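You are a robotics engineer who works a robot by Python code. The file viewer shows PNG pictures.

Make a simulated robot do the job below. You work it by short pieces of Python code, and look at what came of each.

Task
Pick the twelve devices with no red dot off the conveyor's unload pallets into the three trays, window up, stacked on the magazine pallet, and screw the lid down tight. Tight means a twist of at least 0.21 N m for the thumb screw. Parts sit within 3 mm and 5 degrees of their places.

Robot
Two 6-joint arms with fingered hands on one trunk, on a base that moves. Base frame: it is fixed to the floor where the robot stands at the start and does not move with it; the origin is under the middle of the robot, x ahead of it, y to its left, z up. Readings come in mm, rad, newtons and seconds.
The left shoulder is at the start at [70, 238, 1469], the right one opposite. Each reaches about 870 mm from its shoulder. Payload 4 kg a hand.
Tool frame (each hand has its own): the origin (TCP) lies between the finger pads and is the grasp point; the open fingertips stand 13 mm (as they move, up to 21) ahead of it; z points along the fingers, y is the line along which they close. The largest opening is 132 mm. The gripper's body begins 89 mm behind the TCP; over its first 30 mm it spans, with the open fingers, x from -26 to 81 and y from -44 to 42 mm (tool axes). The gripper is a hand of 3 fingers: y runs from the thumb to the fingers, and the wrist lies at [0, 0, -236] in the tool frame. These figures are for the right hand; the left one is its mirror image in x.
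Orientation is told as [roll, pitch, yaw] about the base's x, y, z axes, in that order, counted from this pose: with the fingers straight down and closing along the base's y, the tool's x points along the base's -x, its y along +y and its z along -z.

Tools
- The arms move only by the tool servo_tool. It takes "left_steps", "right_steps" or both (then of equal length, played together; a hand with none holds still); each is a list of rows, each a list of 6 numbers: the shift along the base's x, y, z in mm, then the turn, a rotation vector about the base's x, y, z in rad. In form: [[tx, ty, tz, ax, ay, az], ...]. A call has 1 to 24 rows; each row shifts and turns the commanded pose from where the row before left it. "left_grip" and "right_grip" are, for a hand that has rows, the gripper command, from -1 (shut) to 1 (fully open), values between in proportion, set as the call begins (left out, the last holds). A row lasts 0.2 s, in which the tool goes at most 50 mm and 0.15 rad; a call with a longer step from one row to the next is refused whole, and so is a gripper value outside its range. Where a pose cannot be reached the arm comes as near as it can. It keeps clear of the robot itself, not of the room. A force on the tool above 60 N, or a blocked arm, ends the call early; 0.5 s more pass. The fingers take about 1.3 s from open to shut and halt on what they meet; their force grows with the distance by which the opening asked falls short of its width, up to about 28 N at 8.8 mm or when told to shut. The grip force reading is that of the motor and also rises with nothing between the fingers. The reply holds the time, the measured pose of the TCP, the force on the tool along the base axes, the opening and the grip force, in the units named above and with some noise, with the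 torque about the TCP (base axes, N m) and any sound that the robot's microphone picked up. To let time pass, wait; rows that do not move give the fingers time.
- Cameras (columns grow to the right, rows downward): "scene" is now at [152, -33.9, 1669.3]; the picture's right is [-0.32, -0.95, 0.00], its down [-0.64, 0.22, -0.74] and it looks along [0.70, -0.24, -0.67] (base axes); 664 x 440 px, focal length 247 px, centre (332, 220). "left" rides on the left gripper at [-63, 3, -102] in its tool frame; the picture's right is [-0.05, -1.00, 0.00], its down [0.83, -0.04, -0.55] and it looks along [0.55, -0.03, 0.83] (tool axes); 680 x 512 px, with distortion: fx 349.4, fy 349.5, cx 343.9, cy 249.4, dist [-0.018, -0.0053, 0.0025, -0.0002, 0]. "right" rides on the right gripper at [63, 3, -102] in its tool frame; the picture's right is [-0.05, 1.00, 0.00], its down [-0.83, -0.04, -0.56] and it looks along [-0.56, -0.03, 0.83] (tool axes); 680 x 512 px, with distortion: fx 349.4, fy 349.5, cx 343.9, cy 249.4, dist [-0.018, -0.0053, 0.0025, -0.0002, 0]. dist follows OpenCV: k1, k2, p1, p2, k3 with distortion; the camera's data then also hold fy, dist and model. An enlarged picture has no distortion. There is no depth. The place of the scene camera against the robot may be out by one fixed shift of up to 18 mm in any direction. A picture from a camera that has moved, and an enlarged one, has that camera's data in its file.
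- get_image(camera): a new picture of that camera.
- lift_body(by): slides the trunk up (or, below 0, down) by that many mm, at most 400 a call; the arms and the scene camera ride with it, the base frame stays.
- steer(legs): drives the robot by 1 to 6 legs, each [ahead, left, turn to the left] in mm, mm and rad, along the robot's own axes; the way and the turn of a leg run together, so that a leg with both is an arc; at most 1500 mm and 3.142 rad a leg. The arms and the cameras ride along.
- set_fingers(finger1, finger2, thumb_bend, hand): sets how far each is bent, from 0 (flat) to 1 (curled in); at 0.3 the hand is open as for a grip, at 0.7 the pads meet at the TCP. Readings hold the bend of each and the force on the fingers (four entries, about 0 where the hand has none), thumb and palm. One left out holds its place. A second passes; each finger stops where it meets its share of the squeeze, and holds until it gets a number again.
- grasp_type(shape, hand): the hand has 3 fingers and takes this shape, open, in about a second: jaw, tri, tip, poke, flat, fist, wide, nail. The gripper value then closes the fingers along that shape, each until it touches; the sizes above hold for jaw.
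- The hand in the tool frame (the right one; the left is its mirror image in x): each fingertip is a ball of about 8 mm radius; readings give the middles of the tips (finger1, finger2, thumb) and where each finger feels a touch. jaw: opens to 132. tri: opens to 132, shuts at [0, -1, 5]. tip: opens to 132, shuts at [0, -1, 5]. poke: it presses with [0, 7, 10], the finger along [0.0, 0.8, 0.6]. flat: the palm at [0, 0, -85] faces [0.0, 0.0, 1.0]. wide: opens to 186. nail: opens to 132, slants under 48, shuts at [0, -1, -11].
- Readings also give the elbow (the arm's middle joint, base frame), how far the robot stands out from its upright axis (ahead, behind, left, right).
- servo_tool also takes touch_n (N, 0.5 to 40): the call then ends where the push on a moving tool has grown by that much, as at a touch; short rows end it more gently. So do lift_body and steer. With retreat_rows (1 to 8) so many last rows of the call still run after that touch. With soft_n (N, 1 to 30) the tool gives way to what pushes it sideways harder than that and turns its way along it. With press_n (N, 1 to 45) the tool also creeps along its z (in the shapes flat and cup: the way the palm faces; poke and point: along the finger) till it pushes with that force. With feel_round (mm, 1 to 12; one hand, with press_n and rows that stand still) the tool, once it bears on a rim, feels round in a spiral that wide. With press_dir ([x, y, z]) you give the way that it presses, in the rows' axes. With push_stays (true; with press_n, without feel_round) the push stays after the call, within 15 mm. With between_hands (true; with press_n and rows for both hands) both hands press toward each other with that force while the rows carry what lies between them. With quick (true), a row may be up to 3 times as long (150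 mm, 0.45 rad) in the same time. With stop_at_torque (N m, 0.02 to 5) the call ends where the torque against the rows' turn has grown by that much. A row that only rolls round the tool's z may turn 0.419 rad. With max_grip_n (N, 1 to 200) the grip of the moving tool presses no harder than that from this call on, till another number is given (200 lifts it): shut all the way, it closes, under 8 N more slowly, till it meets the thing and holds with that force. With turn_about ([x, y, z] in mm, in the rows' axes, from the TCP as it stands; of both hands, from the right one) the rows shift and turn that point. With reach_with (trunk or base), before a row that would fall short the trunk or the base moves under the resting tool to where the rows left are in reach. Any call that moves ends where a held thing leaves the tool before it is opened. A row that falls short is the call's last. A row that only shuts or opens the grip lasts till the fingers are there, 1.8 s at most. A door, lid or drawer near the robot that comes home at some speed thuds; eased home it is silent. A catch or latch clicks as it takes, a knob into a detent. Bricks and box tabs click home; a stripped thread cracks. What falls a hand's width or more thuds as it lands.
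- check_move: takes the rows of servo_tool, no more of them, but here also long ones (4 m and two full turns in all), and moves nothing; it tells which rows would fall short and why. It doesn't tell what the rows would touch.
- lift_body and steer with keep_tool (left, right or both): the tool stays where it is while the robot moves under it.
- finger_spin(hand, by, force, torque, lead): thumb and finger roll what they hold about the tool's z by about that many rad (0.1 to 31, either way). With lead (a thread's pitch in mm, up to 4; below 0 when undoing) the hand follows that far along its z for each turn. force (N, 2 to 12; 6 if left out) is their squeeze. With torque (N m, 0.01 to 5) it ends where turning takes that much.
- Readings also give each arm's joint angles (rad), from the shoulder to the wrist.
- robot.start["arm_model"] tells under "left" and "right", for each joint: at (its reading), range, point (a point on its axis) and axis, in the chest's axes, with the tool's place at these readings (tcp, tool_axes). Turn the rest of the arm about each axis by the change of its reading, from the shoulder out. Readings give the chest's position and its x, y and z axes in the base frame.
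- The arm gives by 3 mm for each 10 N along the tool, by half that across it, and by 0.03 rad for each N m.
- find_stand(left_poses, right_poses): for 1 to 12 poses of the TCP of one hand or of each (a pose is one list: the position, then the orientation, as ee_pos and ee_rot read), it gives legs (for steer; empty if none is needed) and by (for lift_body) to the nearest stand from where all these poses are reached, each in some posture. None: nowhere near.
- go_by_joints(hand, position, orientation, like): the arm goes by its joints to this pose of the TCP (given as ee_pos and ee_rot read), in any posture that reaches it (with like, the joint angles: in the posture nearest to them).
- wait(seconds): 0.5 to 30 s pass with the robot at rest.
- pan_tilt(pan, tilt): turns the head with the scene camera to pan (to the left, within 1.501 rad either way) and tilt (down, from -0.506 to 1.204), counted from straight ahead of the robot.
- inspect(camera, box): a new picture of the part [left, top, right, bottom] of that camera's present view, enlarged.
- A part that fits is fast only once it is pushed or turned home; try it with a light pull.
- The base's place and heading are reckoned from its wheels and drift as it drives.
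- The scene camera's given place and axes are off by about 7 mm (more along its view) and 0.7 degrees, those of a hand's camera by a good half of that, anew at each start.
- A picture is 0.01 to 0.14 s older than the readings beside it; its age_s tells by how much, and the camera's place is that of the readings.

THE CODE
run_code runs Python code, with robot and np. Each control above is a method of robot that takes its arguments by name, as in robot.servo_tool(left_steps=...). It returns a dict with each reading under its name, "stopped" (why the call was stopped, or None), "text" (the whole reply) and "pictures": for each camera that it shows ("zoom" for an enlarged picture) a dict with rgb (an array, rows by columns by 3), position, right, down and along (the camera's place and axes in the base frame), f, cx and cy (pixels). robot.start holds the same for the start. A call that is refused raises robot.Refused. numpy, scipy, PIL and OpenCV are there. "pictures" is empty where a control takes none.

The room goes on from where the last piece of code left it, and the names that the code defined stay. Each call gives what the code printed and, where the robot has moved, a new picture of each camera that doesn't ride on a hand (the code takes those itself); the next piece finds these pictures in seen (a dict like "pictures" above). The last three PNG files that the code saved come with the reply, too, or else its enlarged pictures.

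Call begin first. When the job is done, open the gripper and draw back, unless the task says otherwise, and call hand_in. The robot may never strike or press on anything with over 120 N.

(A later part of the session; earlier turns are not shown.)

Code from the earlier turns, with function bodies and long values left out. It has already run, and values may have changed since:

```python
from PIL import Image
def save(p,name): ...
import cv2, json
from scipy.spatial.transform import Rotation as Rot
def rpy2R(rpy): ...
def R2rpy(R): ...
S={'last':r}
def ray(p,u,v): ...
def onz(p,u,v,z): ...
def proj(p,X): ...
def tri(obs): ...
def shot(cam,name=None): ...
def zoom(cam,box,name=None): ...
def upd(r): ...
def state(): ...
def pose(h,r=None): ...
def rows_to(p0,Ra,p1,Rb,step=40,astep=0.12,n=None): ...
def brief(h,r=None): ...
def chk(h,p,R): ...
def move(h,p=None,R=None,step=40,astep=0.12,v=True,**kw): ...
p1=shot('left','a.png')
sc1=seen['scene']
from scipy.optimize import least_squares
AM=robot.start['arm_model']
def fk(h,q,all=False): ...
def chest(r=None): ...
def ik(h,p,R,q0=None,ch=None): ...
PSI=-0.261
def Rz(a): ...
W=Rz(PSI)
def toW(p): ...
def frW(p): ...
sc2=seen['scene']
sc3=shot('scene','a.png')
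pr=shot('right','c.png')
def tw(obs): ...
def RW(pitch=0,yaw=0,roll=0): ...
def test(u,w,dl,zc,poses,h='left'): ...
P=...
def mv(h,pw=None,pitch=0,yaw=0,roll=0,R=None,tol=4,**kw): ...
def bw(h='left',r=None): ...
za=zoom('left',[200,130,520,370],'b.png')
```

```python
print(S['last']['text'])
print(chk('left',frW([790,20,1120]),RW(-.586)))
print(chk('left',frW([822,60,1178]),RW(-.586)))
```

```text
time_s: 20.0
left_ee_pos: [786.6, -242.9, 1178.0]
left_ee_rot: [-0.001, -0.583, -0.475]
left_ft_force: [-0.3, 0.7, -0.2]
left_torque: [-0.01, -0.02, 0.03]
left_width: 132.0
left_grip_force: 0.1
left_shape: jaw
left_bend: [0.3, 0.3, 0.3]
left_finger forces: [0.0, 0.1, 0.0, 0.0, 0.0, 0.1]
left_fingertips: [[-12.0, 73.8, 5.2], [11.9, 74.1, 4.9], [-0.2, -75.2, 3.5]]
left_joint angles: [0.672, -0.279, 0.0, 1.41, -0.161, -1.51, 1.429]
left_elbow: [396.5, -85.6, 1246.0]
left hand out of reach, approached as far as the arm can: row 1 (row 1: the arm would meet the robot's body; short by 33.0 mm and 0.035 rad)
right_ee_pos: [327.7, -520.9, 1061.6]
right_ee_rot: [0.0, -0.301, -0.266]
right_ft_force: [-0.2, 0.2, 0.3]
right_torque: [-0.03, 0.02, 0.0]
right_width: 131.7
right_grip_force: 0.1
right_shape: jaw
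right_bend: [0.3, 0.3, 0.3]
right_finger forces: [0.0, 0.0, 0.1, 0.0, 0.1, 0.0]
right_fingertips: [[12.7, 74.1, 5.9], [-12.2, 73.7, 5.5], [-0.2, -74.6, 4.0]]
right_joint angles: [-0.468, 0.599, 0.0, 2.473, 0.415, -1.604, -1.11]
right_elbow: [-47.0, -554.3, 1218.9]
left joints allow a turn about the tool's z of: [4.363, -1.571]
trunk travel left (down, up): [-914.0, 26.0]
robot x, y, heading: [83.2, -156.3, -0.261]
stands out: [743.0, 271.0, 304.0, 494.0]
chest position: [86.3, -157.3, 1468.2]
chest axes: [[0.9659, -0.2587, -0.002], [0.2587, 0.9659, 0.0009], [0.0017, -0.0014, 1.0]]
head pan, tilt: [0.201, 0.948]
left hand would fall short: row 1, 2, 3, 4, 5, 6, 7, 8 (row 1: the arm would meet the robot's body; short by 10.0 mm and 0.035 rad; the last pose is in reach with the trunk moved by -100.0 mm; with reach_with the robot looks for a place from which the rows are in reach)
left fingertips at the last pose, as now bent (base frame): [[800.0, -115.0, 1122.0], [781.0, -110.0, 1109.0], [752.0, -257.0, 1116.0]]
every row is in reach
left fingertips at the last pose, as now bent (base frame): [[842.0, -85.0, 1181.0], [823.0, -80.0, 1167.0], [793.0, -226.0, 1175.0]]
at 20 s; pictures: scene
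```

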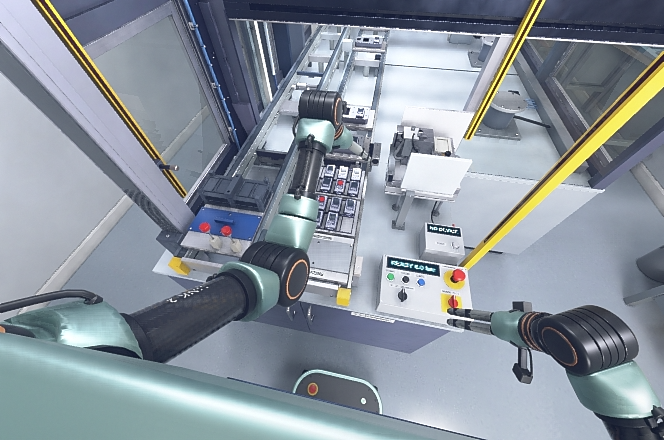

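```python
def rot(ax,a): return Rot.from_rotvec(np.array(ax)/np.linalg.norm(ax)*a).as_matrix()
def rotm(k,a):
    K=np.array([[0,-k[2],k[1]],[k[2],0,-k[0]],[-k[1],k[0],0]]); return np.eye(3)+np.sin(a)*K+(1-np.cos(a))*K@K
def pk1(w,u,v):
    up=u-w*(w@u);vp=v-w*(w@v); return np.arctan2(w@np.cross(up,vp),up@vp)
def pk2(w1,w2,u,v):
    c=w1@w2; al=(c*(w2@u)-w1@v)/(c*c-1); be=(c*(w1@v)-w2@u)/(c*c-1); x=np.cross(w1,w2)
    g2=(u@u-al*al-be*be-2*al*be*c)/(x@x)
    if g2<0: return []
    o=[]
    for g in(np.sqrt(g2),-np.sqrt(g2)):
        z=al*w1+be*w2+g*x; o.append((pk1(w1,z,v),pk1(w2,u,z)))
    return o
wrap=lambda a:(a+np.pi)%(2*np.pi)-np.pi
def aik(h,p,R,ch=None):
    c,C=ch or chest(); pc=C.T@(np.array(p)-c); Rc=C.T@R
    m=AM[h]; P=np.array(m['point']);A=np.array(m['axis']); A=A/np.maximum(np.linalg.norm(A,axis=1,keepdims=True),1e-9); at=np.array(m['at'])
    T0=np.array(m['tool_axes']).T; Rg=Rc@T0.T
    wr=pc+Rg@(P[5]-np.array(m['tcp'])); sh=P[1]; d=np.linalg.norm(wr-sh)
    w=A[3];u=P[5]-P[3];v=sh-P[3];up=u-w*(w@u);vp=v-w*(w@v);d2=d*d-(w@(u-v))**2
    cs=(up@up+vp@vp-d2)/(2*np.linalg.norm(up)*np.linalg.norm(vp))
    if abs(cs)>1: return []
    sols=[]
    for sg in(1,-1):
        t4=wrap(pk1(w,u,v)+sg*np.arccos(cs))
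        if not -0.1<at[3]+t4<3: continue
        R4=rotm(w,t4); x=P[3]+R4@u-sh
        for t1,t2 in pk2(A[0],A[1],x,wr-sh):
            Rw=(rotm(A[0],t1)@rotm(A[1],t2)@R4).T@Rg
            for t5,t6 in pk2(A[4],A[5],A[6],Rw@A[6]):
                Rl=(rotm(A[4],t5)@rotm(A[5],t6)).T@Rw; t7=pk1(A[6],A[5],Rl@A[5])
                sols.append(wrap(at+np.array([t1,t2,0,t4,t5,t6,t7])))
    return sols
RG=np.array(AM['left']['range']); RG2=RG.copy(); RG2[1,0]=-0.2
def marg(q): return min(min(q[i]-RG2[i,0],RG2[i,1]-q[i]) if i!=3 else min((q[i]-0.45),RG2[i,1]-q[i]) for i in(0,1,3,4,5,6))
def best(p,R,ch=None,h='left'):
    s=[q for q in aik(h,p,R,ch) if q[5]<0 and q[1]<1.57]
    if not s: return None,-1
    q=max(s,key=marg); return q,marg(q)
print(best(*pose('left')),S['last']['left_joint angles'])
def test(u,w,dl,zcs,poses):
    out=[]
    for (p,pitch,yaw) in poses:
        out.append(max(best(frW(p),RW(pitch,yaw),(frW([u+3,w,zc]),Rz(PSI+dl)))[1] for zc in zcs))
    return np.array(out)
def PP(t): return [((753,92,945),t,0),((753,-64,945),t,0),((985,41,945),t,0),((985,-64,945),t,0),
   ((617,103,950),t,0),((617,-77,950),t,0),((617,-77,1050),t,0),((617,103,1050),t,0),((617,13,1060),0,0),
   ((790,356,950),0,0),((790,356,1070),0,0),((587,344,1130),0,0),((578,13,1130),0,0),((655,13,1130),0,0)]
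for t in(0,-.35):
 for dl,u in((0.2,200),(0,240),(0,200),(-.2,225),(-.2,180)):
  for w in(-240,-280,-320):
        print(t,dl,u,w,test(u,w,dl,(1490,1400,1300,1220),PP(t)))
```

```text
(array([ 0.68, -0.28,  0.  ,  1.39, -0.16, -1.5 ,  1.43]), np.float64(-0.08036925641706921)) [0.672, -0.279, 0.0, 1.41, -0.161, -1.51, 1.429]
0 0.2 200 -240 [ 0.16 -0.1  -1.   -1.    0.24 -0.24 -0.38  0.02 -0.07 -1.   -1.    0.1  -0.21 -0.14]
0 0.2 200 -280 [ 0.23 -0.04 -1.   -1.    0.34 -0.14 -0.24  0.05 -0.01 -1.   -1.    0.15 -0.26 -0.16]
0 0.2 200 -320 [ 0.3   0.03 -1.   -1.    0.37 -0.03 -0.1   0.09 -0.01 -1.   -1.    0.2  -0.26 -0.16]
0 0 240 -240 [ 0.41  0.06 -1.   -1.    0.36 -0.08 -0.19  0.12 -0.07  0.26  0.21 -1.   -0.32 -0.28]
0 0 240 -280 [ 0.44  0.15 -1.   -1.    0.42  0.07 -0.02  0.24 -0.02  0.16  0.13 -1.   -0.18 -0.23]
0 0 240 -320 [ 0.48  0.24 -1.   -1.    0.49  0.22 -0.04  0.4   0.07 -1.   -1.   -1.    0.06 -0.14]
0 0 200 -240 [ 0.39  0.07 -1.   -1.    0.35 -0.04 -0.12  0.08 -0.05  0.01  0.03 -0.16 -0.31 -0.24]
0 0 200 -280 [ 0.46  0.15 -1.   -1.    0.4   0.09 -0.01  0.16 -0.02 -1.   -1.    0.72 -0.23 -0.21]
0 0 200 -320 [ 0.44  0.24 -1.   -1.    0.45  0.22 -0.02  0.25  0.04 -1.   -1.    0.55 -0.08 -0.15]
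0 -0.2 225 -240 [ 0.46  0.3  -1.   -1.    0.59  0.19 -0.04  0.4   0.12  0.32  0.29 -1.    0.06 -0.06]
0 -0.2 225 -280 [ 0.5   0.36 -1.   -1.    0.71  0.31 -0.   -1.    0.33  0.19  0.23 -1.   -1.    0.18]
0 -0.2 225 -320 [ 0.55  0.39 -1.   -1.    0.67  0.36  0.1  -1.    0.37 -1.   -1.   -1.   -1.    0.37]
0 -0.2 180 -240 [ 0.49  0.3  -1.   -1.    0.52  0.23 -0.03  0.44  0.07  0.2   0.12 -1.    0.01 -0.11]
0 -0.2 180 -280 [ 0.52  0.39 -1.   -1.    0.62  0.3  -0.    0.6   0.21 -1.   -1.   -1.    0.22  0.03]
0 -0.2 180 -320 [ 0.57  0.43 -1.   -1.    0.69  0.34  0.07  0.59  0.39 -1.   -1.   -1.   -1.    0.2 ]
-0.35 0.2 200 -240 [ 0.19 -0.15 -1.   -1.    0.34 -0.31 -0.54  0.35 -0.07 -1.   -1.    0.1  -0.21 -0.14]
-0.35 0.2 200 -280 [ 0.28 -0.06 -1.   -1.    0.45 -0.17 -0.33  0.42 -0.01 -1.   -1.    0.15 -0.26 -0.16]
-0.35 0.2 200 -320 [ 0.37  0.02 -1.   -1.    0.54 -0.03 -0.13  0.48 -0.01 -1.   -1.    0.2  -0.26 -0.16]
-0.35 0 240 -240 [ 0.49  0.02  0.28  0.09  0.56 -0.15 -0.36  0.28 -0.07  0.26  0.21 -1.   -0.32 -0.28]
-0.35 0 240 -280 [ 0.57  0.13  0.35  0.16  0.61  0.03 -0.06  0.33 -0.02  0.16  0.13 -1.   -0.18 -0.23]
-0.35 0 240 -320 [ 0.66  0.27  0.34  0.23  0.67  0.23  0.22 -1.    0.07 -1.   -1.   -1.    0.06 -0.14]
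-0.35 0 200 -240 [ 0.49  0.04 -0.21 -1.    0.62 -0.1  -0.26  0.38 -0.05  0.01  0.03 -0.16 -0.31 -0.24]
-0.35 0 200 -280 [ 0.54  0.14 -1.   -0.14  0.7   0.06 -0.02  0.43 -0.02 -1.   -1.    0.72 -0.23 -0.21]
-0.35 0 200 -320 [ 0.61  0.26 -1.   -0.13  0.77  0.23  0.23  0.5   0.04 -1.   -1.    0.55 -0.08 -0.15]
-0.35 -0.2 225 -240 [ 0.77  0.3   0.51  0.34  0.48  0.11  0.05 -1.    0.12  0.32  0.29 -1.    0.06 -0.06]
-0.35 -0.2 225 -280 [ 0.87  0.44  0.54  0.42  0.39  0.31  0.14 -1.    0.33  0.19  0.23 -1.   -1.    0.18]
-0.35 -0.2 225 -320 [ 0.96  0.53  0.47  0.5   0.29  0.44  0.14 -1.    0.37 -1.   -1.   -1.   -1.    0.37]
-0.35 -0.2 180 -240 [ 0.71  0.31  0.29  0.31  0.61  0.16  0.14 -1.    0.07  0.2   0.12 -1.    0.01 -0.11]
-0.35 -0.2 180 -280 [ 0.8   0.45  0.23  0.33  0.59  0.34  0.25 -1.    0.21 -1.   -1.   -1.    0.22  0.03]
-0.35 -0.2 180 -320 [ 0.88  0.51  0.12  0.32  0.53  0.52  0.26 -1.    0.39 -1.   -1.   -1.   -1.    0.2 ]
at 20 s; pictures: none, as the robot has not moved
```

```python
mv('left',[822,100,1170],pitch=-.586,yaw=0)
mv('left',[650,200,1150],pitch=-.586,yaw=0.15)
if np.linalg.norm(toW(pose('left')[0])-[650,200,1150])<10:
    x,y,hd=S['last']['robot x, y, heading']; cur=toW([x,y,0]); print(cur)
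    r=upd(robot.steer(legs=[[0,-270-cur[1],0],[0,0,-0.15]])); print(r['robot x, y, heading'],r['stopped'])
    x,y,hd=r['robot x, y, heading']; d=Rz(hd).T@(frW([200,-270,0])-[x,y,0])
    r=upd(robot.steer(legs=[[d[0],d[1],0]])); print(r['robot x, y, heading'],r['stopped'])
    robot.pan_tilt(pan=0.6,tilt=0.95); state(); bw('left'); bw('right')
    pa=shot('left','a.png')
```

```text
left W [ 823.4   98.3 1167.2] rpy [0.002, -0.587, -0.005] F [-0.3  0.4 -0.6] T [-0.02 -0.01  0.01] w 132.0 g 0.0 stop None
left W [ 648.8  202.2 1151. ] rpy [-0.008, -0.582, 0.156] F [0.5 0.2 0.7] T [ 0.01  0.   -0.01] w 132.0 g 0.1 stop None
[ 120.71 -129.54    0.  ]
[47.9, -292.2, -0.411] None
[121.0, -314.3, -0.413] None
left W [ 768.7  -23.1 1152.1] rpy [-0.0, -0.586, 0.002] F [-0.1 -0.7  0.7] T [ 0.02 -0.    0.  ] w 132.0 g 0.1 stop None
right W [ 480.  -607.  1062.9] rpy [-0.001, -0.302, -0.154] F [ 0.4 -0.5 -0.6] T [-0.03 -0.01  0.02] w 131.7 g 0.2 stop None
at 29 s; pictures: scene, a.png
```

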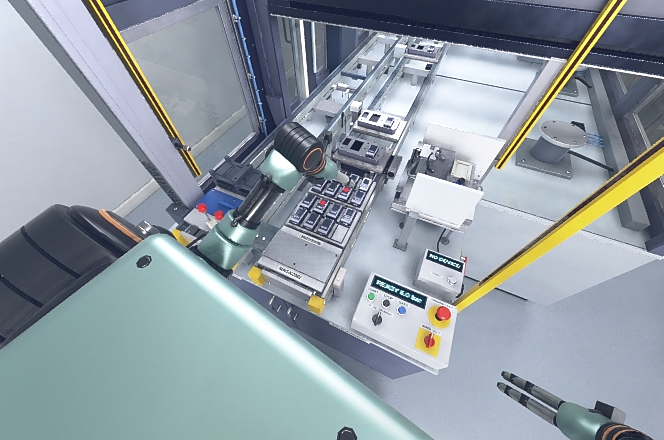

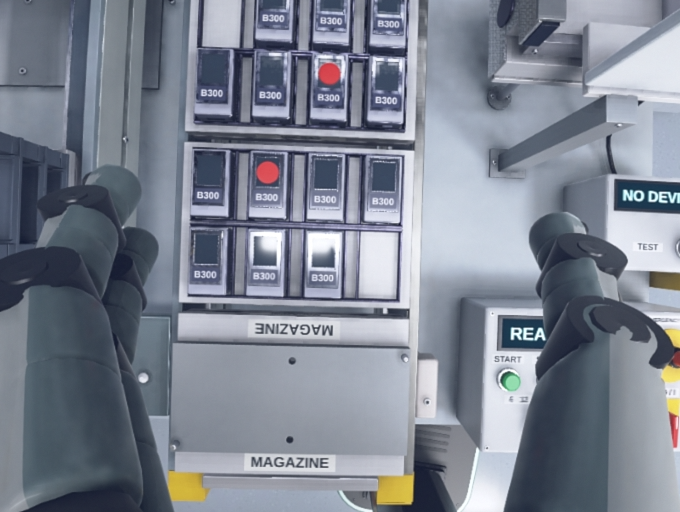

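```python
DB={}
def snap(name,file=None,h='left'):
    state(); p=shot(h,file); p=dict(p); p['ee']=pose(h); p['q']=S['last'][h+'_joint angles']; DB[name]=p; return p
def reach(pw,pitch=0,yaw=0,roll=0):
    q,m=best(frW(pw),RW(pitch,yaw,roll)); return round(float(m),2)
views=[((750,14,1100),-.586,0,0),((750,14,1040),-.586,0,0),((790,14,1060),-.25,0,0),((800,14,1060),0,0,0),((760,30,1070),-.4,0.7,0),((760,0,1070),-.4,-0.6,0),((700,14,1080),-.75,0,0),((740,40,1070),-.5,0,0.3),((740,0,1070),-.5,0,-0.3)]
for v in views: print(v,reach(*v))
```

```text
((750, 14, 1100), -0.586, 0, 0) 0.41
((750, 14, 1040), -0.586, 0, 0) 0.53
((790, 14, 1060), -0.25, 0, 0) 0.29
((800, 14, 1060), 0, 0, 0) 0.11
((760, 30, 1070), -0.4, 0.7, 0) 0.23
((760, 0, 1070), -0.4, -0.6, 0) 0.5
((700, 14, 1080), -0.75, 0, 0) 0.26
((740, 40, 1070), -0.5, 0, 0.3) 0.41
((740, 0, 1070), -0.5, 0, -0.3) 0.55
at 29 s; pictures: none, as the robot has not moved
```

```python
for i,v in enumerate(views):
    mv('left',v[0],pitch=v[1],yaw=v[2],roll=v[3]); snap(f'c{i}')
def mosaic(names,file,cols=3,s=0.66):
    ims=[cv2.resize(np.asarray(DB[n]['rgb']).astype(np.uint8),None,fx=s,fy=s,interpolation=cv2.INTER_AREA) for n in names]
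    while len(ims)%cols: ims.append(ims[0]*0)
    Image.fromarray(np.vstack([np.hstack(ims[i:i+cols]) for i in range(0,len(ims),cols)])).save(file)
mosaic([f'c{i}' for i in range(9)],'a.png')
save(DB['c1'],'b.png'); save(DB['c3'],'c.png')
```

```text
left W [ 750.6   16.3 1099.1] rpy [-0.002, -0.586, 0.002] F [-0.3 -0.2 -0.1] T [ 0.   -0.04 -0.04] w 132.0 g 0.0 stop None
left W [ 748.6   12.2 1038.3] rpy [-0.0, -0.586, 0.0] F [-0.6 -0.1  0. ] T [-0.01  0.02  0.  ] w 132.0 g 0.0 stop None
left W [ 792.1   12.9 1061.3] rpy [-0.01, -0.25, -0.004] F [ 0.3 -1.1 -0.8] T [-0.02 -0.01 -0.04] w 132.0 g 0.0 stop None
left W [ 800.6   16.4 1061.5] rpy [0.003, -0.003, 0.001] F [-0.1  1.   0.1] T [ 0.05 -0.03 -0.04] w 132.0 g 0.0 stop None
left W [ 759.6   28.5 1068.3] rpy [-0.001, -0.396, 0.699] F [-0.5 -0.5 -0.8] T [-0.03  0.04  0.01] w 132.0 g 0.0 stop None
left W [ 759.6    0.6 1070. ] rpy [-0.002, -0.402, -0.599] F [-1.3 -0.9  0.7] T [-0.01  0.04 -0.03] w 132.0 g 0.1 stop None
left W [ 701.6   13.7 1081.1] rpy [0.003, -0.749, 0.001] F [-0.4 -0.9  0.2] T [ 0.05  0.   -0.02] w 132.0 g 0.1 stop None
left W [ 739.3   38.6 1067.7] rpy [0.296, -0.498, 0.003] F [ 0.1 -0.1  0.3] T [ 0.01 -0.02  0.02] w 132.0 g 0.0 stop None
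left W [ 739.1    1.  1070.8] rpy [-0.305, -0.503, 0.004] F [0.1 0.1 0. ] T [-0.01 -0.01 -0.01] w 132.0 g 0.1 stop None
at 46 s; pictures: scene, a.png, b.png, c.png
```

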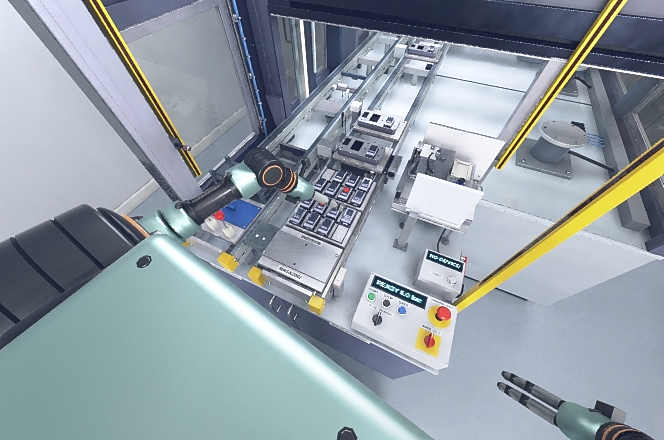

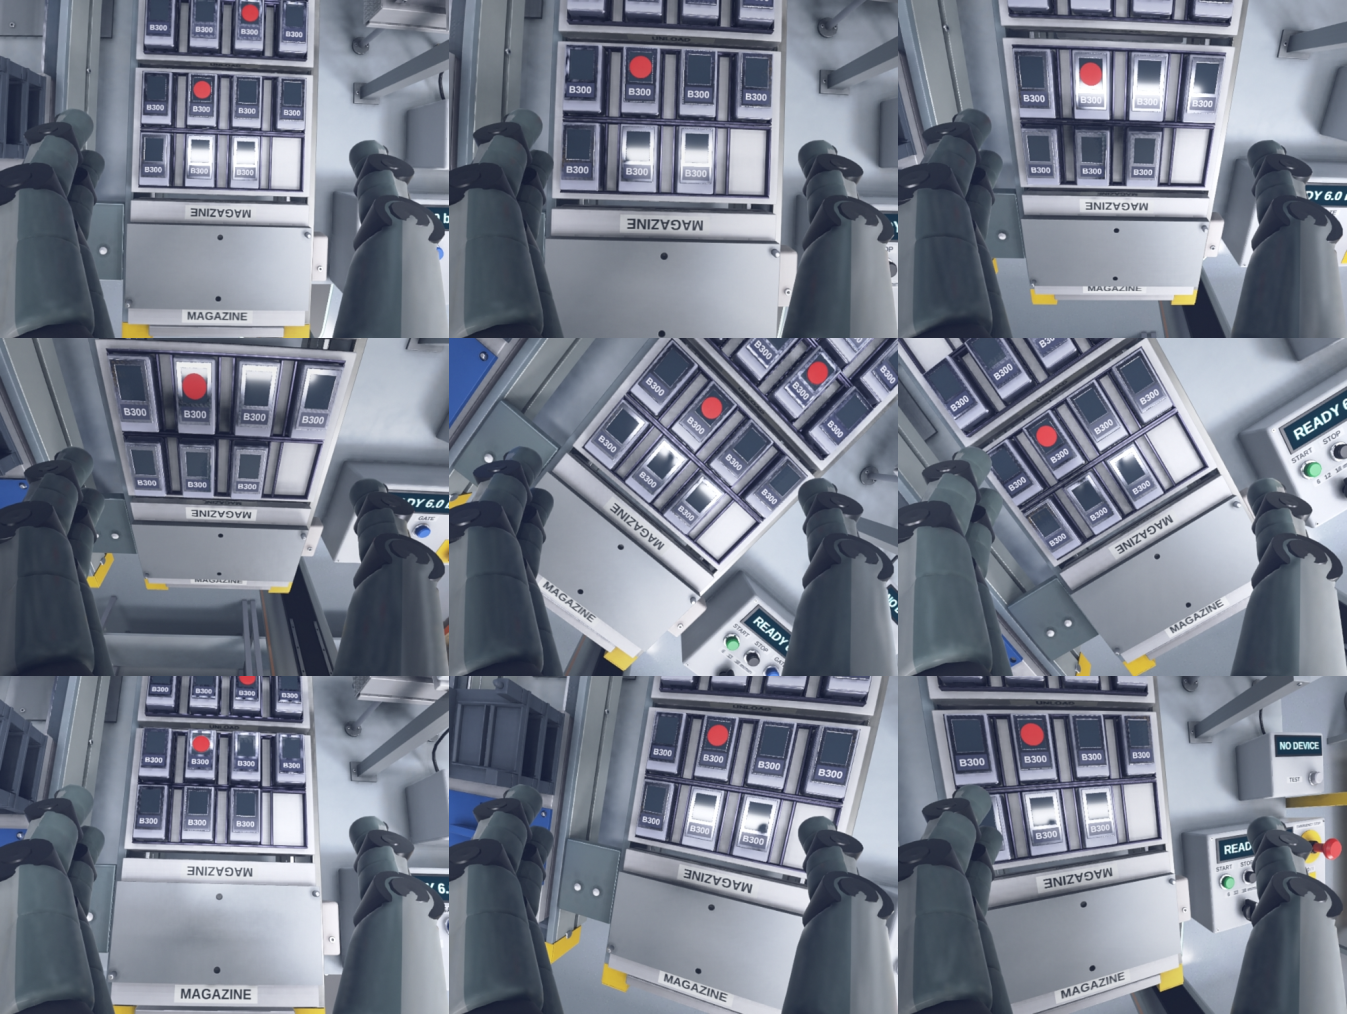

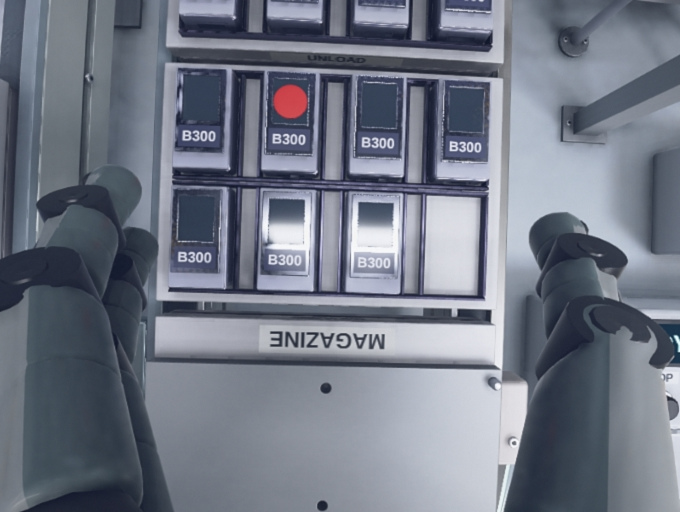

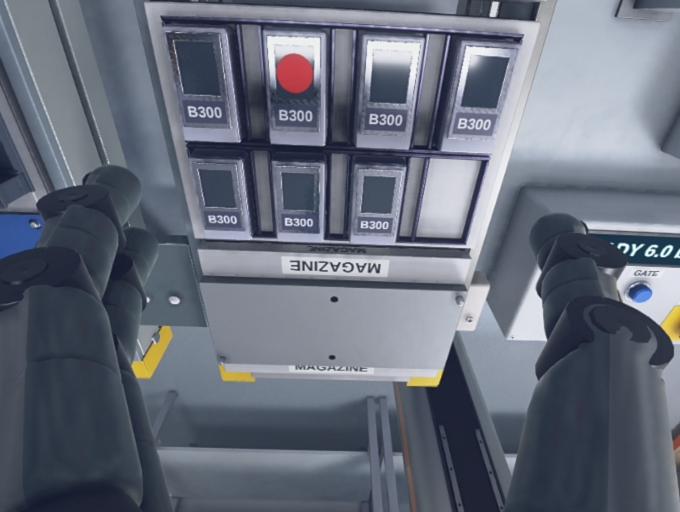

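```python
def blob(p,uv,rad,kind='dark'):
    im=np.asarray(p['rgb']).astype(float); u,v=uv
    x0,x1,y0,y1=int(u-rad),int(u+rad+1),int(v-rad),int(v+rad+1)
    if x0<0 or y0<0 or x1>im.shape[1] or y1>im.shape[0]: 
        x0=max(x0,0);y0=max(y0,0);x1=min(x1,im.shape[1]);y1=min(y1,im.shape[0])
        if x1-x0<rad or y1-y0<rad: return None
    c=im[y0:y1,x0:x1]
    if kind=='red': s=c[...,0]-(c[...,1]+c[...,2])/2; lo,hi=0,np.percentile(s,97)
    else:
        g=c.mean(2); s=(-g if kind=='dark' else g); lo=np.median(s); hi=np.sort(s.ravel())[-4]
    if hi-lo<18: return None
    m=(s>(lo+hi)/2).astype(np.uint8); n,lab,st,ce=cv2.connectedComponentsWithStats(m)
    if n<2: return None
    k=1+np.argmin([np.hypot(*(ce[i]+[x0-u,y0-v]))-0.5*np.sqrt(st[i,4]) for i in range(1,n)])
    x,y,w_,h_,a=st[k]
    if x==0 or y==0 or x+w_==m.shape[1] or y+h_==m.shape[0]: return None
    mk=cv2.dilate((lab==k).astype(np.uint8),np.ones((3,3)))
    wt=np.clip((s-lo)/(hi-lo)*1.6-0.3,0,1)*mk; yy,xx=np.mgrid[y0:y1,x0:x1]
    return (xx*wt).sum()/wt.sum(),(yy*wt).sum()/wt.sum(),wt.sum()
X0={'red1':tri([(DB['c1'],291,101),(DB['c3'],294,73),(DB['c8'],(1031-898)/.66,(734-676)/.66)])[0],
    'hb':tri([(DB['c1'],326,388),(DB['c3'],334,299)])[0],'hf':tri([(DB['c1'],322,506),(DB['c3'],332,357)])[0],
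    'red2':tri([(DB['c0'],250/.66,12/.66),(DB['c4'],(818-449)/.66,(373-338)/.66)])[0]}
for k in X0: print(k,toW(X0[k]))
OBS=[]
for i in range(9):
    p=DB[f'c{i}']
    for k in X0:
        uv=proj(p,X0[k])[0]
        if not(0<uv[0]<680 and 0<uv[1]<512): continue
        b=blob(p,uv,34 if 'red' in k else 14,'red' if 'red' in k else 'dark')
        if b: OBS.append((f'c{i}',k,b[0],b[1])); print(i,k,np.round(b,1),np.round(np.array(b[:2])-uv,1))
for i in range(9):
    p=DB[f'c{i}']; pe,Re=p['ee']; print(Re.T@(p['position']-pe),Re.T@p['along'],Re.T@p['right'])
```

```text
red1 [835.31  45.99 943.12]
hb [653.44  15.67 928.96]
hf [573.34  14.81 927.02]
red2 [930.55  -8.06 947.35]
0 red1 [305.9 135.4 529.9] [ 0.9 -0.7]
0 hb [333.2 359.4  52. ] [ 0.1 -2.2]
0 hf [330.2 452.4  52.3] [ 0.2 -3.6]
0 red2 [378.6  19.4 503.9] [0.1 0.1]
1 red1 [290.  101.2 881. ] [ 1.6 -0. ]
1 hb [325.5 387.8  90.3] [ 0.3 -0.2]
1 hf [321.9 505.4  85.6] [ 0.5 -0.6]
2 red1 [291.8 111.8 898.4] [1.4 0.8]
2 hb [330.5 348.9  44.3] [-0.1  0.8]
2 hf [328.7 421.6  33.3] [-0.2  0.3]
3 red1 [ 294.2   72.9 1088.3] [0.7 0.4]
3 hb [333.8 298.9  34.3] [-0.8 -0.1]
3 hf [331.7 356.9  22.7] [-0.7 -0.1]
4 red1 [397.7 105.4 787.2] [-0.5  0.3]
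4 hb [259.7 316.5  54.9] [-0.8 -0.7]
4 hf [198.7 383.9  49.4] [-0.2 -1.2]
4 red2 [558.   52.5 801. ] [-2.4  0.3]
5 red1 [224.7 148.2 753. ] [-1.7 -0.6]
5 hb [392.2 330.7  52.6] [-2.5 -0.1]
5 hf [439.4 404.   45.6] [-2.8 -0.6]
6 red1 [304.3 102.3 477.1] [0.3 0.8]
6 hb [331.7 334.2  71.2] [-0.4 -1.7]
6 hf [328.4 445.3  78.5] [-0.3 -4. ]
7 red1 [406.9  89.5 769.3] [ 2.2 -0.5]
7 hb [397.2 350.2  67.9] [ 0.9 -1.3]
7 hf [377.3 446.7  58.2] [ 0.9 -2.2]
8 red1 [202.8  88.1 902.8] [-1.7  0.1]
8 hb [280.8 345.8  65.3] [-2.1 -1. ]
8 hf [294.  442.4  59.4] [-1.9 -1.8]
[ -62.89    2.58 -102.53] [ 0.55 -0.03  0.83] [-0.05 -1.   -0.  ]
[ -63.58    2.13 -102.42] [ 0.55 -0.03  0.83] [-0.05 -1.   -0.  ]
[ -61.9     4.37 -102.55] [ 0.55 -0.03  0.83] [-0.05 -1.   -0.  ]
[ -61.89    2.38 -101.24] [ 0.56 -0.03  0.83] [-0.05 -1.   -0.  ]
[ -62.87    3.44 -102.8 ] [ 0.56 -0.03  0.83] [-0.05 -1.   -0.  ]
[ -63.68    4.15 -103.66] [ 0.56 -0.03  0.83] [-0.05 -1.    0.  ]
[ -61.07    3.34 -103.51] [ 0.55 -0.03  0.83] [-0.05 -1.   -0.  ]
[ -63.11    4.26 -103.04] [ 0.55 -0.03  0.83] [-0.05 -1.   -0.  ]
[ -63.77    4.06 -101.76] [ 0.56 -0.03  0.83] [-0.05 -1.   -0.  ]
at 46 s; pictures: none, as the robot has not moved
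```

```python
def camR(p): return np.array([p['right'],p['down'],p['along']],float).T
def withpose(p,pos,Rc):
    q=dict(p); q['position']=pos; q['right']=Rc[:,0]; q['down']=Rc[:,1]; q['along']=Rc[:,2]; return q
nm=[f'c{i}' for i in range(9)]
tc=np.mean([DB[n]['ee'][1].T@(DB[n]['position']-DB[n]['ee'][0]) for n in nm],0)
Rc0=Rot.from_matrix([DB[n]['ee'][1].T@camR(DB[n]) for n in nm]).mean().as_matrix()
print(tc); print([np.round(Rot.from_matrix(Rc0.T@DB[n]['ee'][1].T@camR(DB[n])).as_rotvec()*1000,1).tolist() for n in nm])
def corr(p,x,mode):
    if mode==0: pos,Rc=np.array(p['position']),camR(p)
    else: pos,Rc=p['ee'][0]+p['ee'][1]@tc,p['ee'][1]@Rc0
    return withpose(p,pos+Rc@x[:3],Rc@Rot.from_rotvec(x[3:6]/1000).as_matrix())
ks=list(X0)
for mode in(0,1):
    def f(x):
        r=[]
        for n,k,u,v in OBS:
            i=ks.index(k); r+=list(proj(corr(DB[n],x,mode),x[6+3*i:9+3*i])[0]-[u,v])
        return np.r_[r,x[:3]/10,x[3:6]/20]
    s=least_squares(f,np.r_[np.zeros(6),np.concatenate([X0[k] for k in ks])])
    cov=np.linalg.inv(s.jac.T@s.jac); sg=np.sqrt(np.mean(s.fun[:-6]**2))
    print(mode,'rms',sg,'x',s.x[:6],'sd',np.sqrt(np.diag(cov))[:6]*sg)
    for i,k in enumerate(ks): print('  ',k,toW(s.x[6+3*i:9+3*i]))
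    if mode==0: CX0=s.x[:6].copy()
    else: CX1=s.x[:6].copy()
for i in range(4):
    state(); p=shot('left'); print(S['last']['left_ee_pos'],S['last']['left_ee_rot'],p['position'],p['along']*100)
```

```text
[ -62.75    3.41 -102.61]
[[3.3, 0.2, 0.3], [2.4, 0.9, 0.8], [-0.3, 1.3, 1.0], [-1.7, 0.5, -2.1], [-2.4, -0.8, 1.1], [-1.0, -2.6, -1.0], [0.1, -0.1, 0.3], [0.5, 0.2, -0.1], [-0.9, 0.4, -0.2]]
0 rms 0.6210288557977142 x [-1.2  -2.04  4.15 -6.43  6.08  4.6 ] sd [0.84 0.99 0.73 3.59 2.7  2.59]
   red1 [834.04  44.4  942.99]
   hb [656.65  16.05 931.44]
   hf [580.12  15.49 931.27]
   red2 [936.41 -10.57 932.92]
1 rms 0.8515716654798305 x [  0.07  -2.43   7.49 -11.61  -2.52   7.25] sd [1.14 1.34 0.99 4.93 3.72 3.54]
   red1 [832.45  44.69 940.23]
   hb [657.09  17.21 933.05]
   hf [582.29  16.94 933.82]
   red2 [922.74  -7.32 946.51]
[714.5, -190.1, 1070.7] [-0.302, -0.503, -0.261] [ 732.6 -159.5 1185.5] [-17.54 -23.85 -95.52]
[714.5, -190.1, 1070.7] [-0.302, -0.503, -0.261] [ 732.6 -159.5 1185.5] [-17.55 -23.86 -95.52]
[714.5, -190.0, 1070.7] [-0.302, -0.503, -0.261] [ 732.6 -159.5 1185.5] [-17.55 -23.86 -95.52]
[714.5, -190.0, 1070.7] [-0.302, -0.503, -0.261] [ 732.6 -159.5 1185.5] [-17.54 -23.85 -95.52]
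at 49 s; pictures: scene
```

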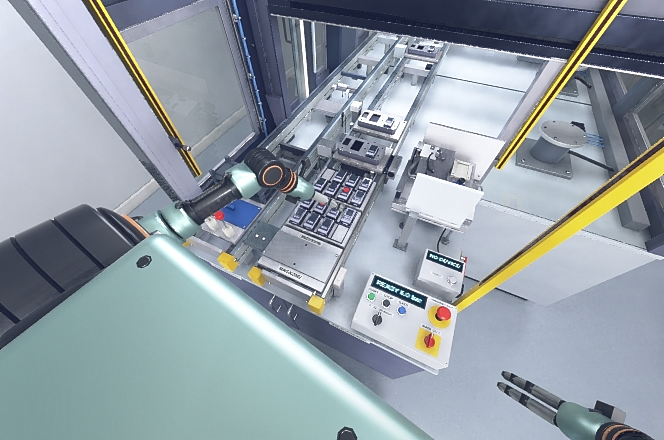

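```python
mv('left',[640,14,1060],pitch=-.586)
Z6=[[0,0,0,0,0,0]]
def grip(wd,**kw):
    r=upd(robot.servo_tool(left_steps=Z6,left_grip=float(np.clip(wd/66-1,-1,1)),**kw)); return r
FT=[]
for wd in(132,70,36,0):
    r=grip(wd,max_grip_n=10); p=snap(f'f{wd}'); p['tips']=np.array(S['last']['left_fingertips']); print(wd,S['last']['left_width'],S['last']['left_fingertips'],S['last']['left_bend'])
    if wd==36: zz=zoom('scene',[200,150,330,280],'b.png')
mosaic(['f132','f70','f36','f0'],'a.png',cols=2,s=1)
```

```text
left W [ 639.2   13.2 1059.9] rpy [-0.003, -0.586, -0.004] F [-0.3 -0.1  0.2] T [-0.02 -0.01 -0.01] w 132.0 g 0.2 stop None
132 132.0 [[-12.0, 73.8, 5.2], [11.9, 74.1, 4.9], [-0.2, -75.2, 3.5]] [0.3, 0.3, 0.3]
70 70.5 [[-12.4, 43.7, 6.1], [12.0, 42.7, 6.2], [0.3, -43.8, 4.6]] [0.49, 0.49, 0.5]
36 37.7 [[-11.9, 26.4, 4.6], [11.1, 26.0, 5.0], [0.2, -26.9, 4.4]] [0.59, 0.59, 0.59]
0 0.1 [[-11.9, 1.4, 3.4], [12.7, 1.9, 3.6], [-0.3, -5.5, 3.1]] [0.72, 0.72, 0.71]
at 58 s; pictures: scene, b.png, a.png
```

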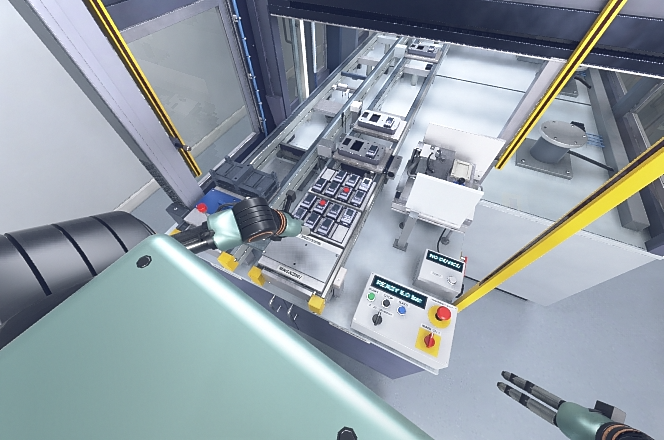

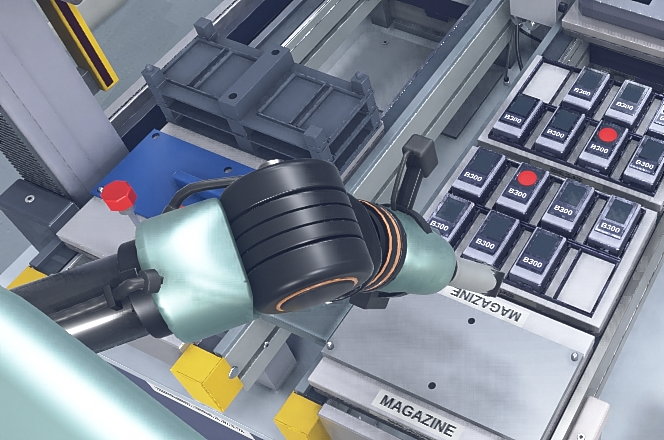

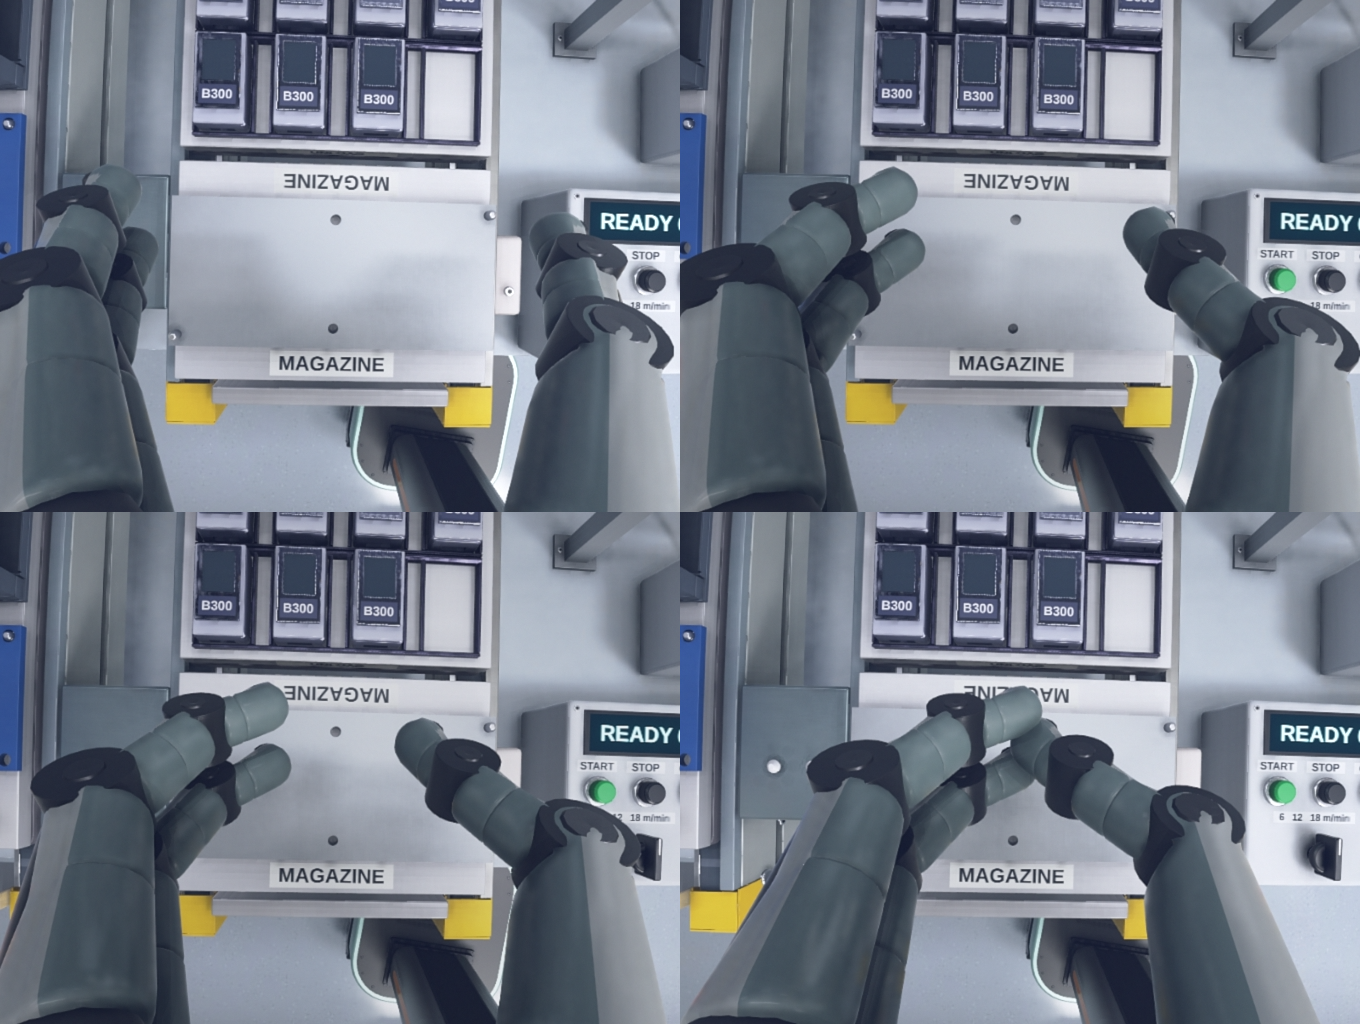

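```python
grip(132)
for a in(-.9,-1.1,-1.3): print(a,reach((700,14,1010),a))
mv('left',[700,14,1020],pitch=-1.0)
p=snap('low1','a.png')
uv=proj(p,frW([755,14,935]))[0]; print(uv)
zl=zoom('left',[uv[0]-110,uv[1]-100,uv[0]+110,uv[1]+66],'b.png')
```

```text
-0.9 0.47
-1.1 0.55
-1.3 0.01
left W [ 700.6   12.9 1019.9] rpy [0.005, -1.001, -0.003] F [-1.1 -0.8  0.5] T [0.05 0.   0.01] w 131.9 g 0.1 stop None
[338.   215.83]
at 61 s; pictures: scene, a.png, b.png
```

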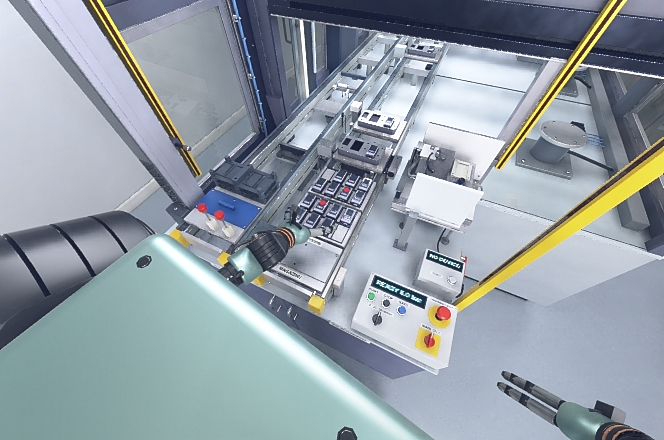

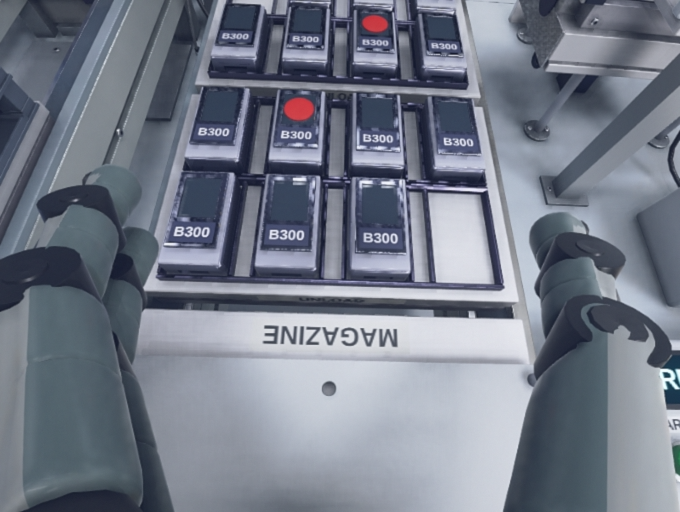

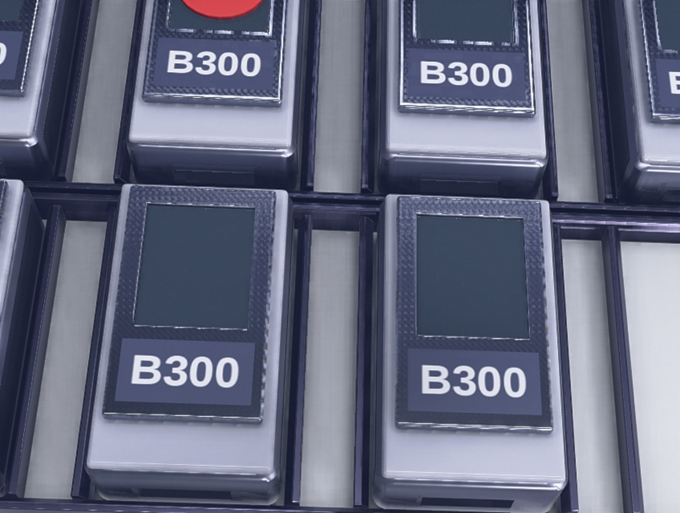

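```python
mv('left',[700,60,1080],pitch=-.586)
robot.pan_tilt(pan=-0.7,tilt=0.95); state()
sc=shot('scene'); cp=np.array(sc['position']); print(toW(cp))
tgt=frW([520,-640,1170]); d=tgt-cp; d/=np.linalg.norm(d)
out=[]
for ang in np.arange(0,6.28,.3):
  for sg in (1,-1):
    xa=sg*d; z0=np.cross(xa,[0,0,1]); z0/=np.linalg.norm(z0); za=rot(xa,ang)@z0; R=np.array([xa,np.cross(za,xa),za]).T
    s=[q for q in aik('right',tgt,R) if q[1]<1.57]
    if s:
        q=max(s,key=marg)
        if marg(q)>0.1: out.append((np.linalg.norm(Rot.from_matrix(R@pose('right')[1].T).as_rotvec()),R,q,toW(za)))
out.sort(key=lambda a:a[0])
for o in out[:4]: print(o[0],o[2],o[3])
Rside=out[0][1]; print(chk('right',tgt,Rside))
```

```text
left W [ 701.1   60.9 1078.9] rpy [0.003, -0.585, 0.002] F [ 0.  -0.1 -0.1] T [0.01 0.   0.01] w 131.9 g 0.1 stop None
[ 306.3  -344.63 1649.4 ]
1.528034353711895 [ 0.12  0.9   0.    1.61 -1.25  1.89  2.83] [-0.14  0.81 -0.56]
1.657399968722943 [-0.29  1.26  0.    1.72  2.34 -1.32 -0.59] [ 0.14  0.87 -0.47]
1.7466185659323616 [-0.85  0.79  0.    1.93  0.47  0.84 -2.06] [0.93 0.24 0.27]
1.7530152136940125 [-1.    1.25  0.    1.94 -2.46 -0.91  1.04] [0.87 0.48 0.1 ]
every row is in reach
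right fingertips at the last pose, as now bent (base frame): [[406.0, -739.0, 1193.0], [411.0, -752.0, 1174.0], [264.0, -756.0, 1151.0]]
at 64 s; pictures: scene
```

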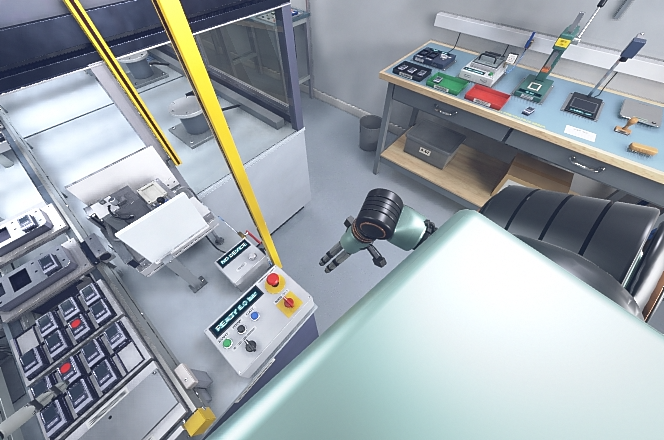

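```python
robot.pan_tilt(pan=0.6,tilt=0.95); state()
mv('left',[630,14,1040],pitch=-.586)
def toolcam(p,x=None):
    # camera in tool frame
    x=CX0 if x is None else x
    return withpose(p,tc+Rc0@x[:3],Rc0@Rot.from_rotvec(x[3:6]/1000).as_matrix())
ims=[]
for shp in('jaw','tri','tip','nail'):
    upd(robot.grasp_type(shape=shp,hand='left')); grip(37,max_grip_n=10); state()
    z=dict(zoom('left',[110,120,560,400])); z['tips']=np.array(S['last']['left_fingertips']); DB['z'+shp]=z
    print(shp,S['last']['left_width'],z['tips'].tolist(),S['last']['left_bend'])
    # zoom camera in tool frame
    full=shot('left'); Rrel=camR(full).T@camR(z); t=toolcam(z); t=withpose(z,t['position'],camR(t)@Rrel)
    im=np.ascontiguousarray(np.asarray(z['rgb']).astype(np.uint8))
    for tp in z['tips']:
        uv=proj(t,tp)[0]; rr=8*t['f']/((tp-t['position'])@t['along'])
        cv2.circle(im,(int(uv[0]*16),int(uv[1]*16)),int(rr*16),(255,0,0),1,cv2.LINE_AA,4)
    ims.append(im)
print(Rrel,z['f'],z['cx'],z['cy'])
Image.fromarray(np.vstack([np.hstack(ims[:2]),np.hstack(ims[2:])])).save('a.png')
```

```text
left W [ 630.3   13.3 1040.9] rpy [0.005, -0.585, 0.002] F [-0.1 -0.2 -0.1] T [ 0.02 -0.   -0.02] w 131.9 g 0.0 stop None
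jaw 38.1 [[-11.5, 26.3, 4.5], [12.3, 25.4, 4.0], [0.3, -26.8, 4.9]] [0.59, 0.59, 0.58]
tri 36.3 [[-12.5, 26.1, 4.5], [12.3, 26.4, 5.9], [0.0, -28.3, 3.7]] [0.59, 0.59, 0.59]
tip 37.5 [[-12.1, 26.4, 4.9], [12.0, 25.9, 5.3], [-0.2, -28.3, 4.0]] [0.59, 0.59, 0.58]
nail 37.5 [[-12.0, 25.7, -11.0], [11.8, 25.9, -11.4], [0.2, -26.9, -11.8]] [0.63, 0.63, 0.47]
[[ 1. -0. -0.]
 [-0.  1. -0.]
 [-0. -0.  1.]] 520.7 353.5 241.7
at 84 s; pictures: scene, a.png
```

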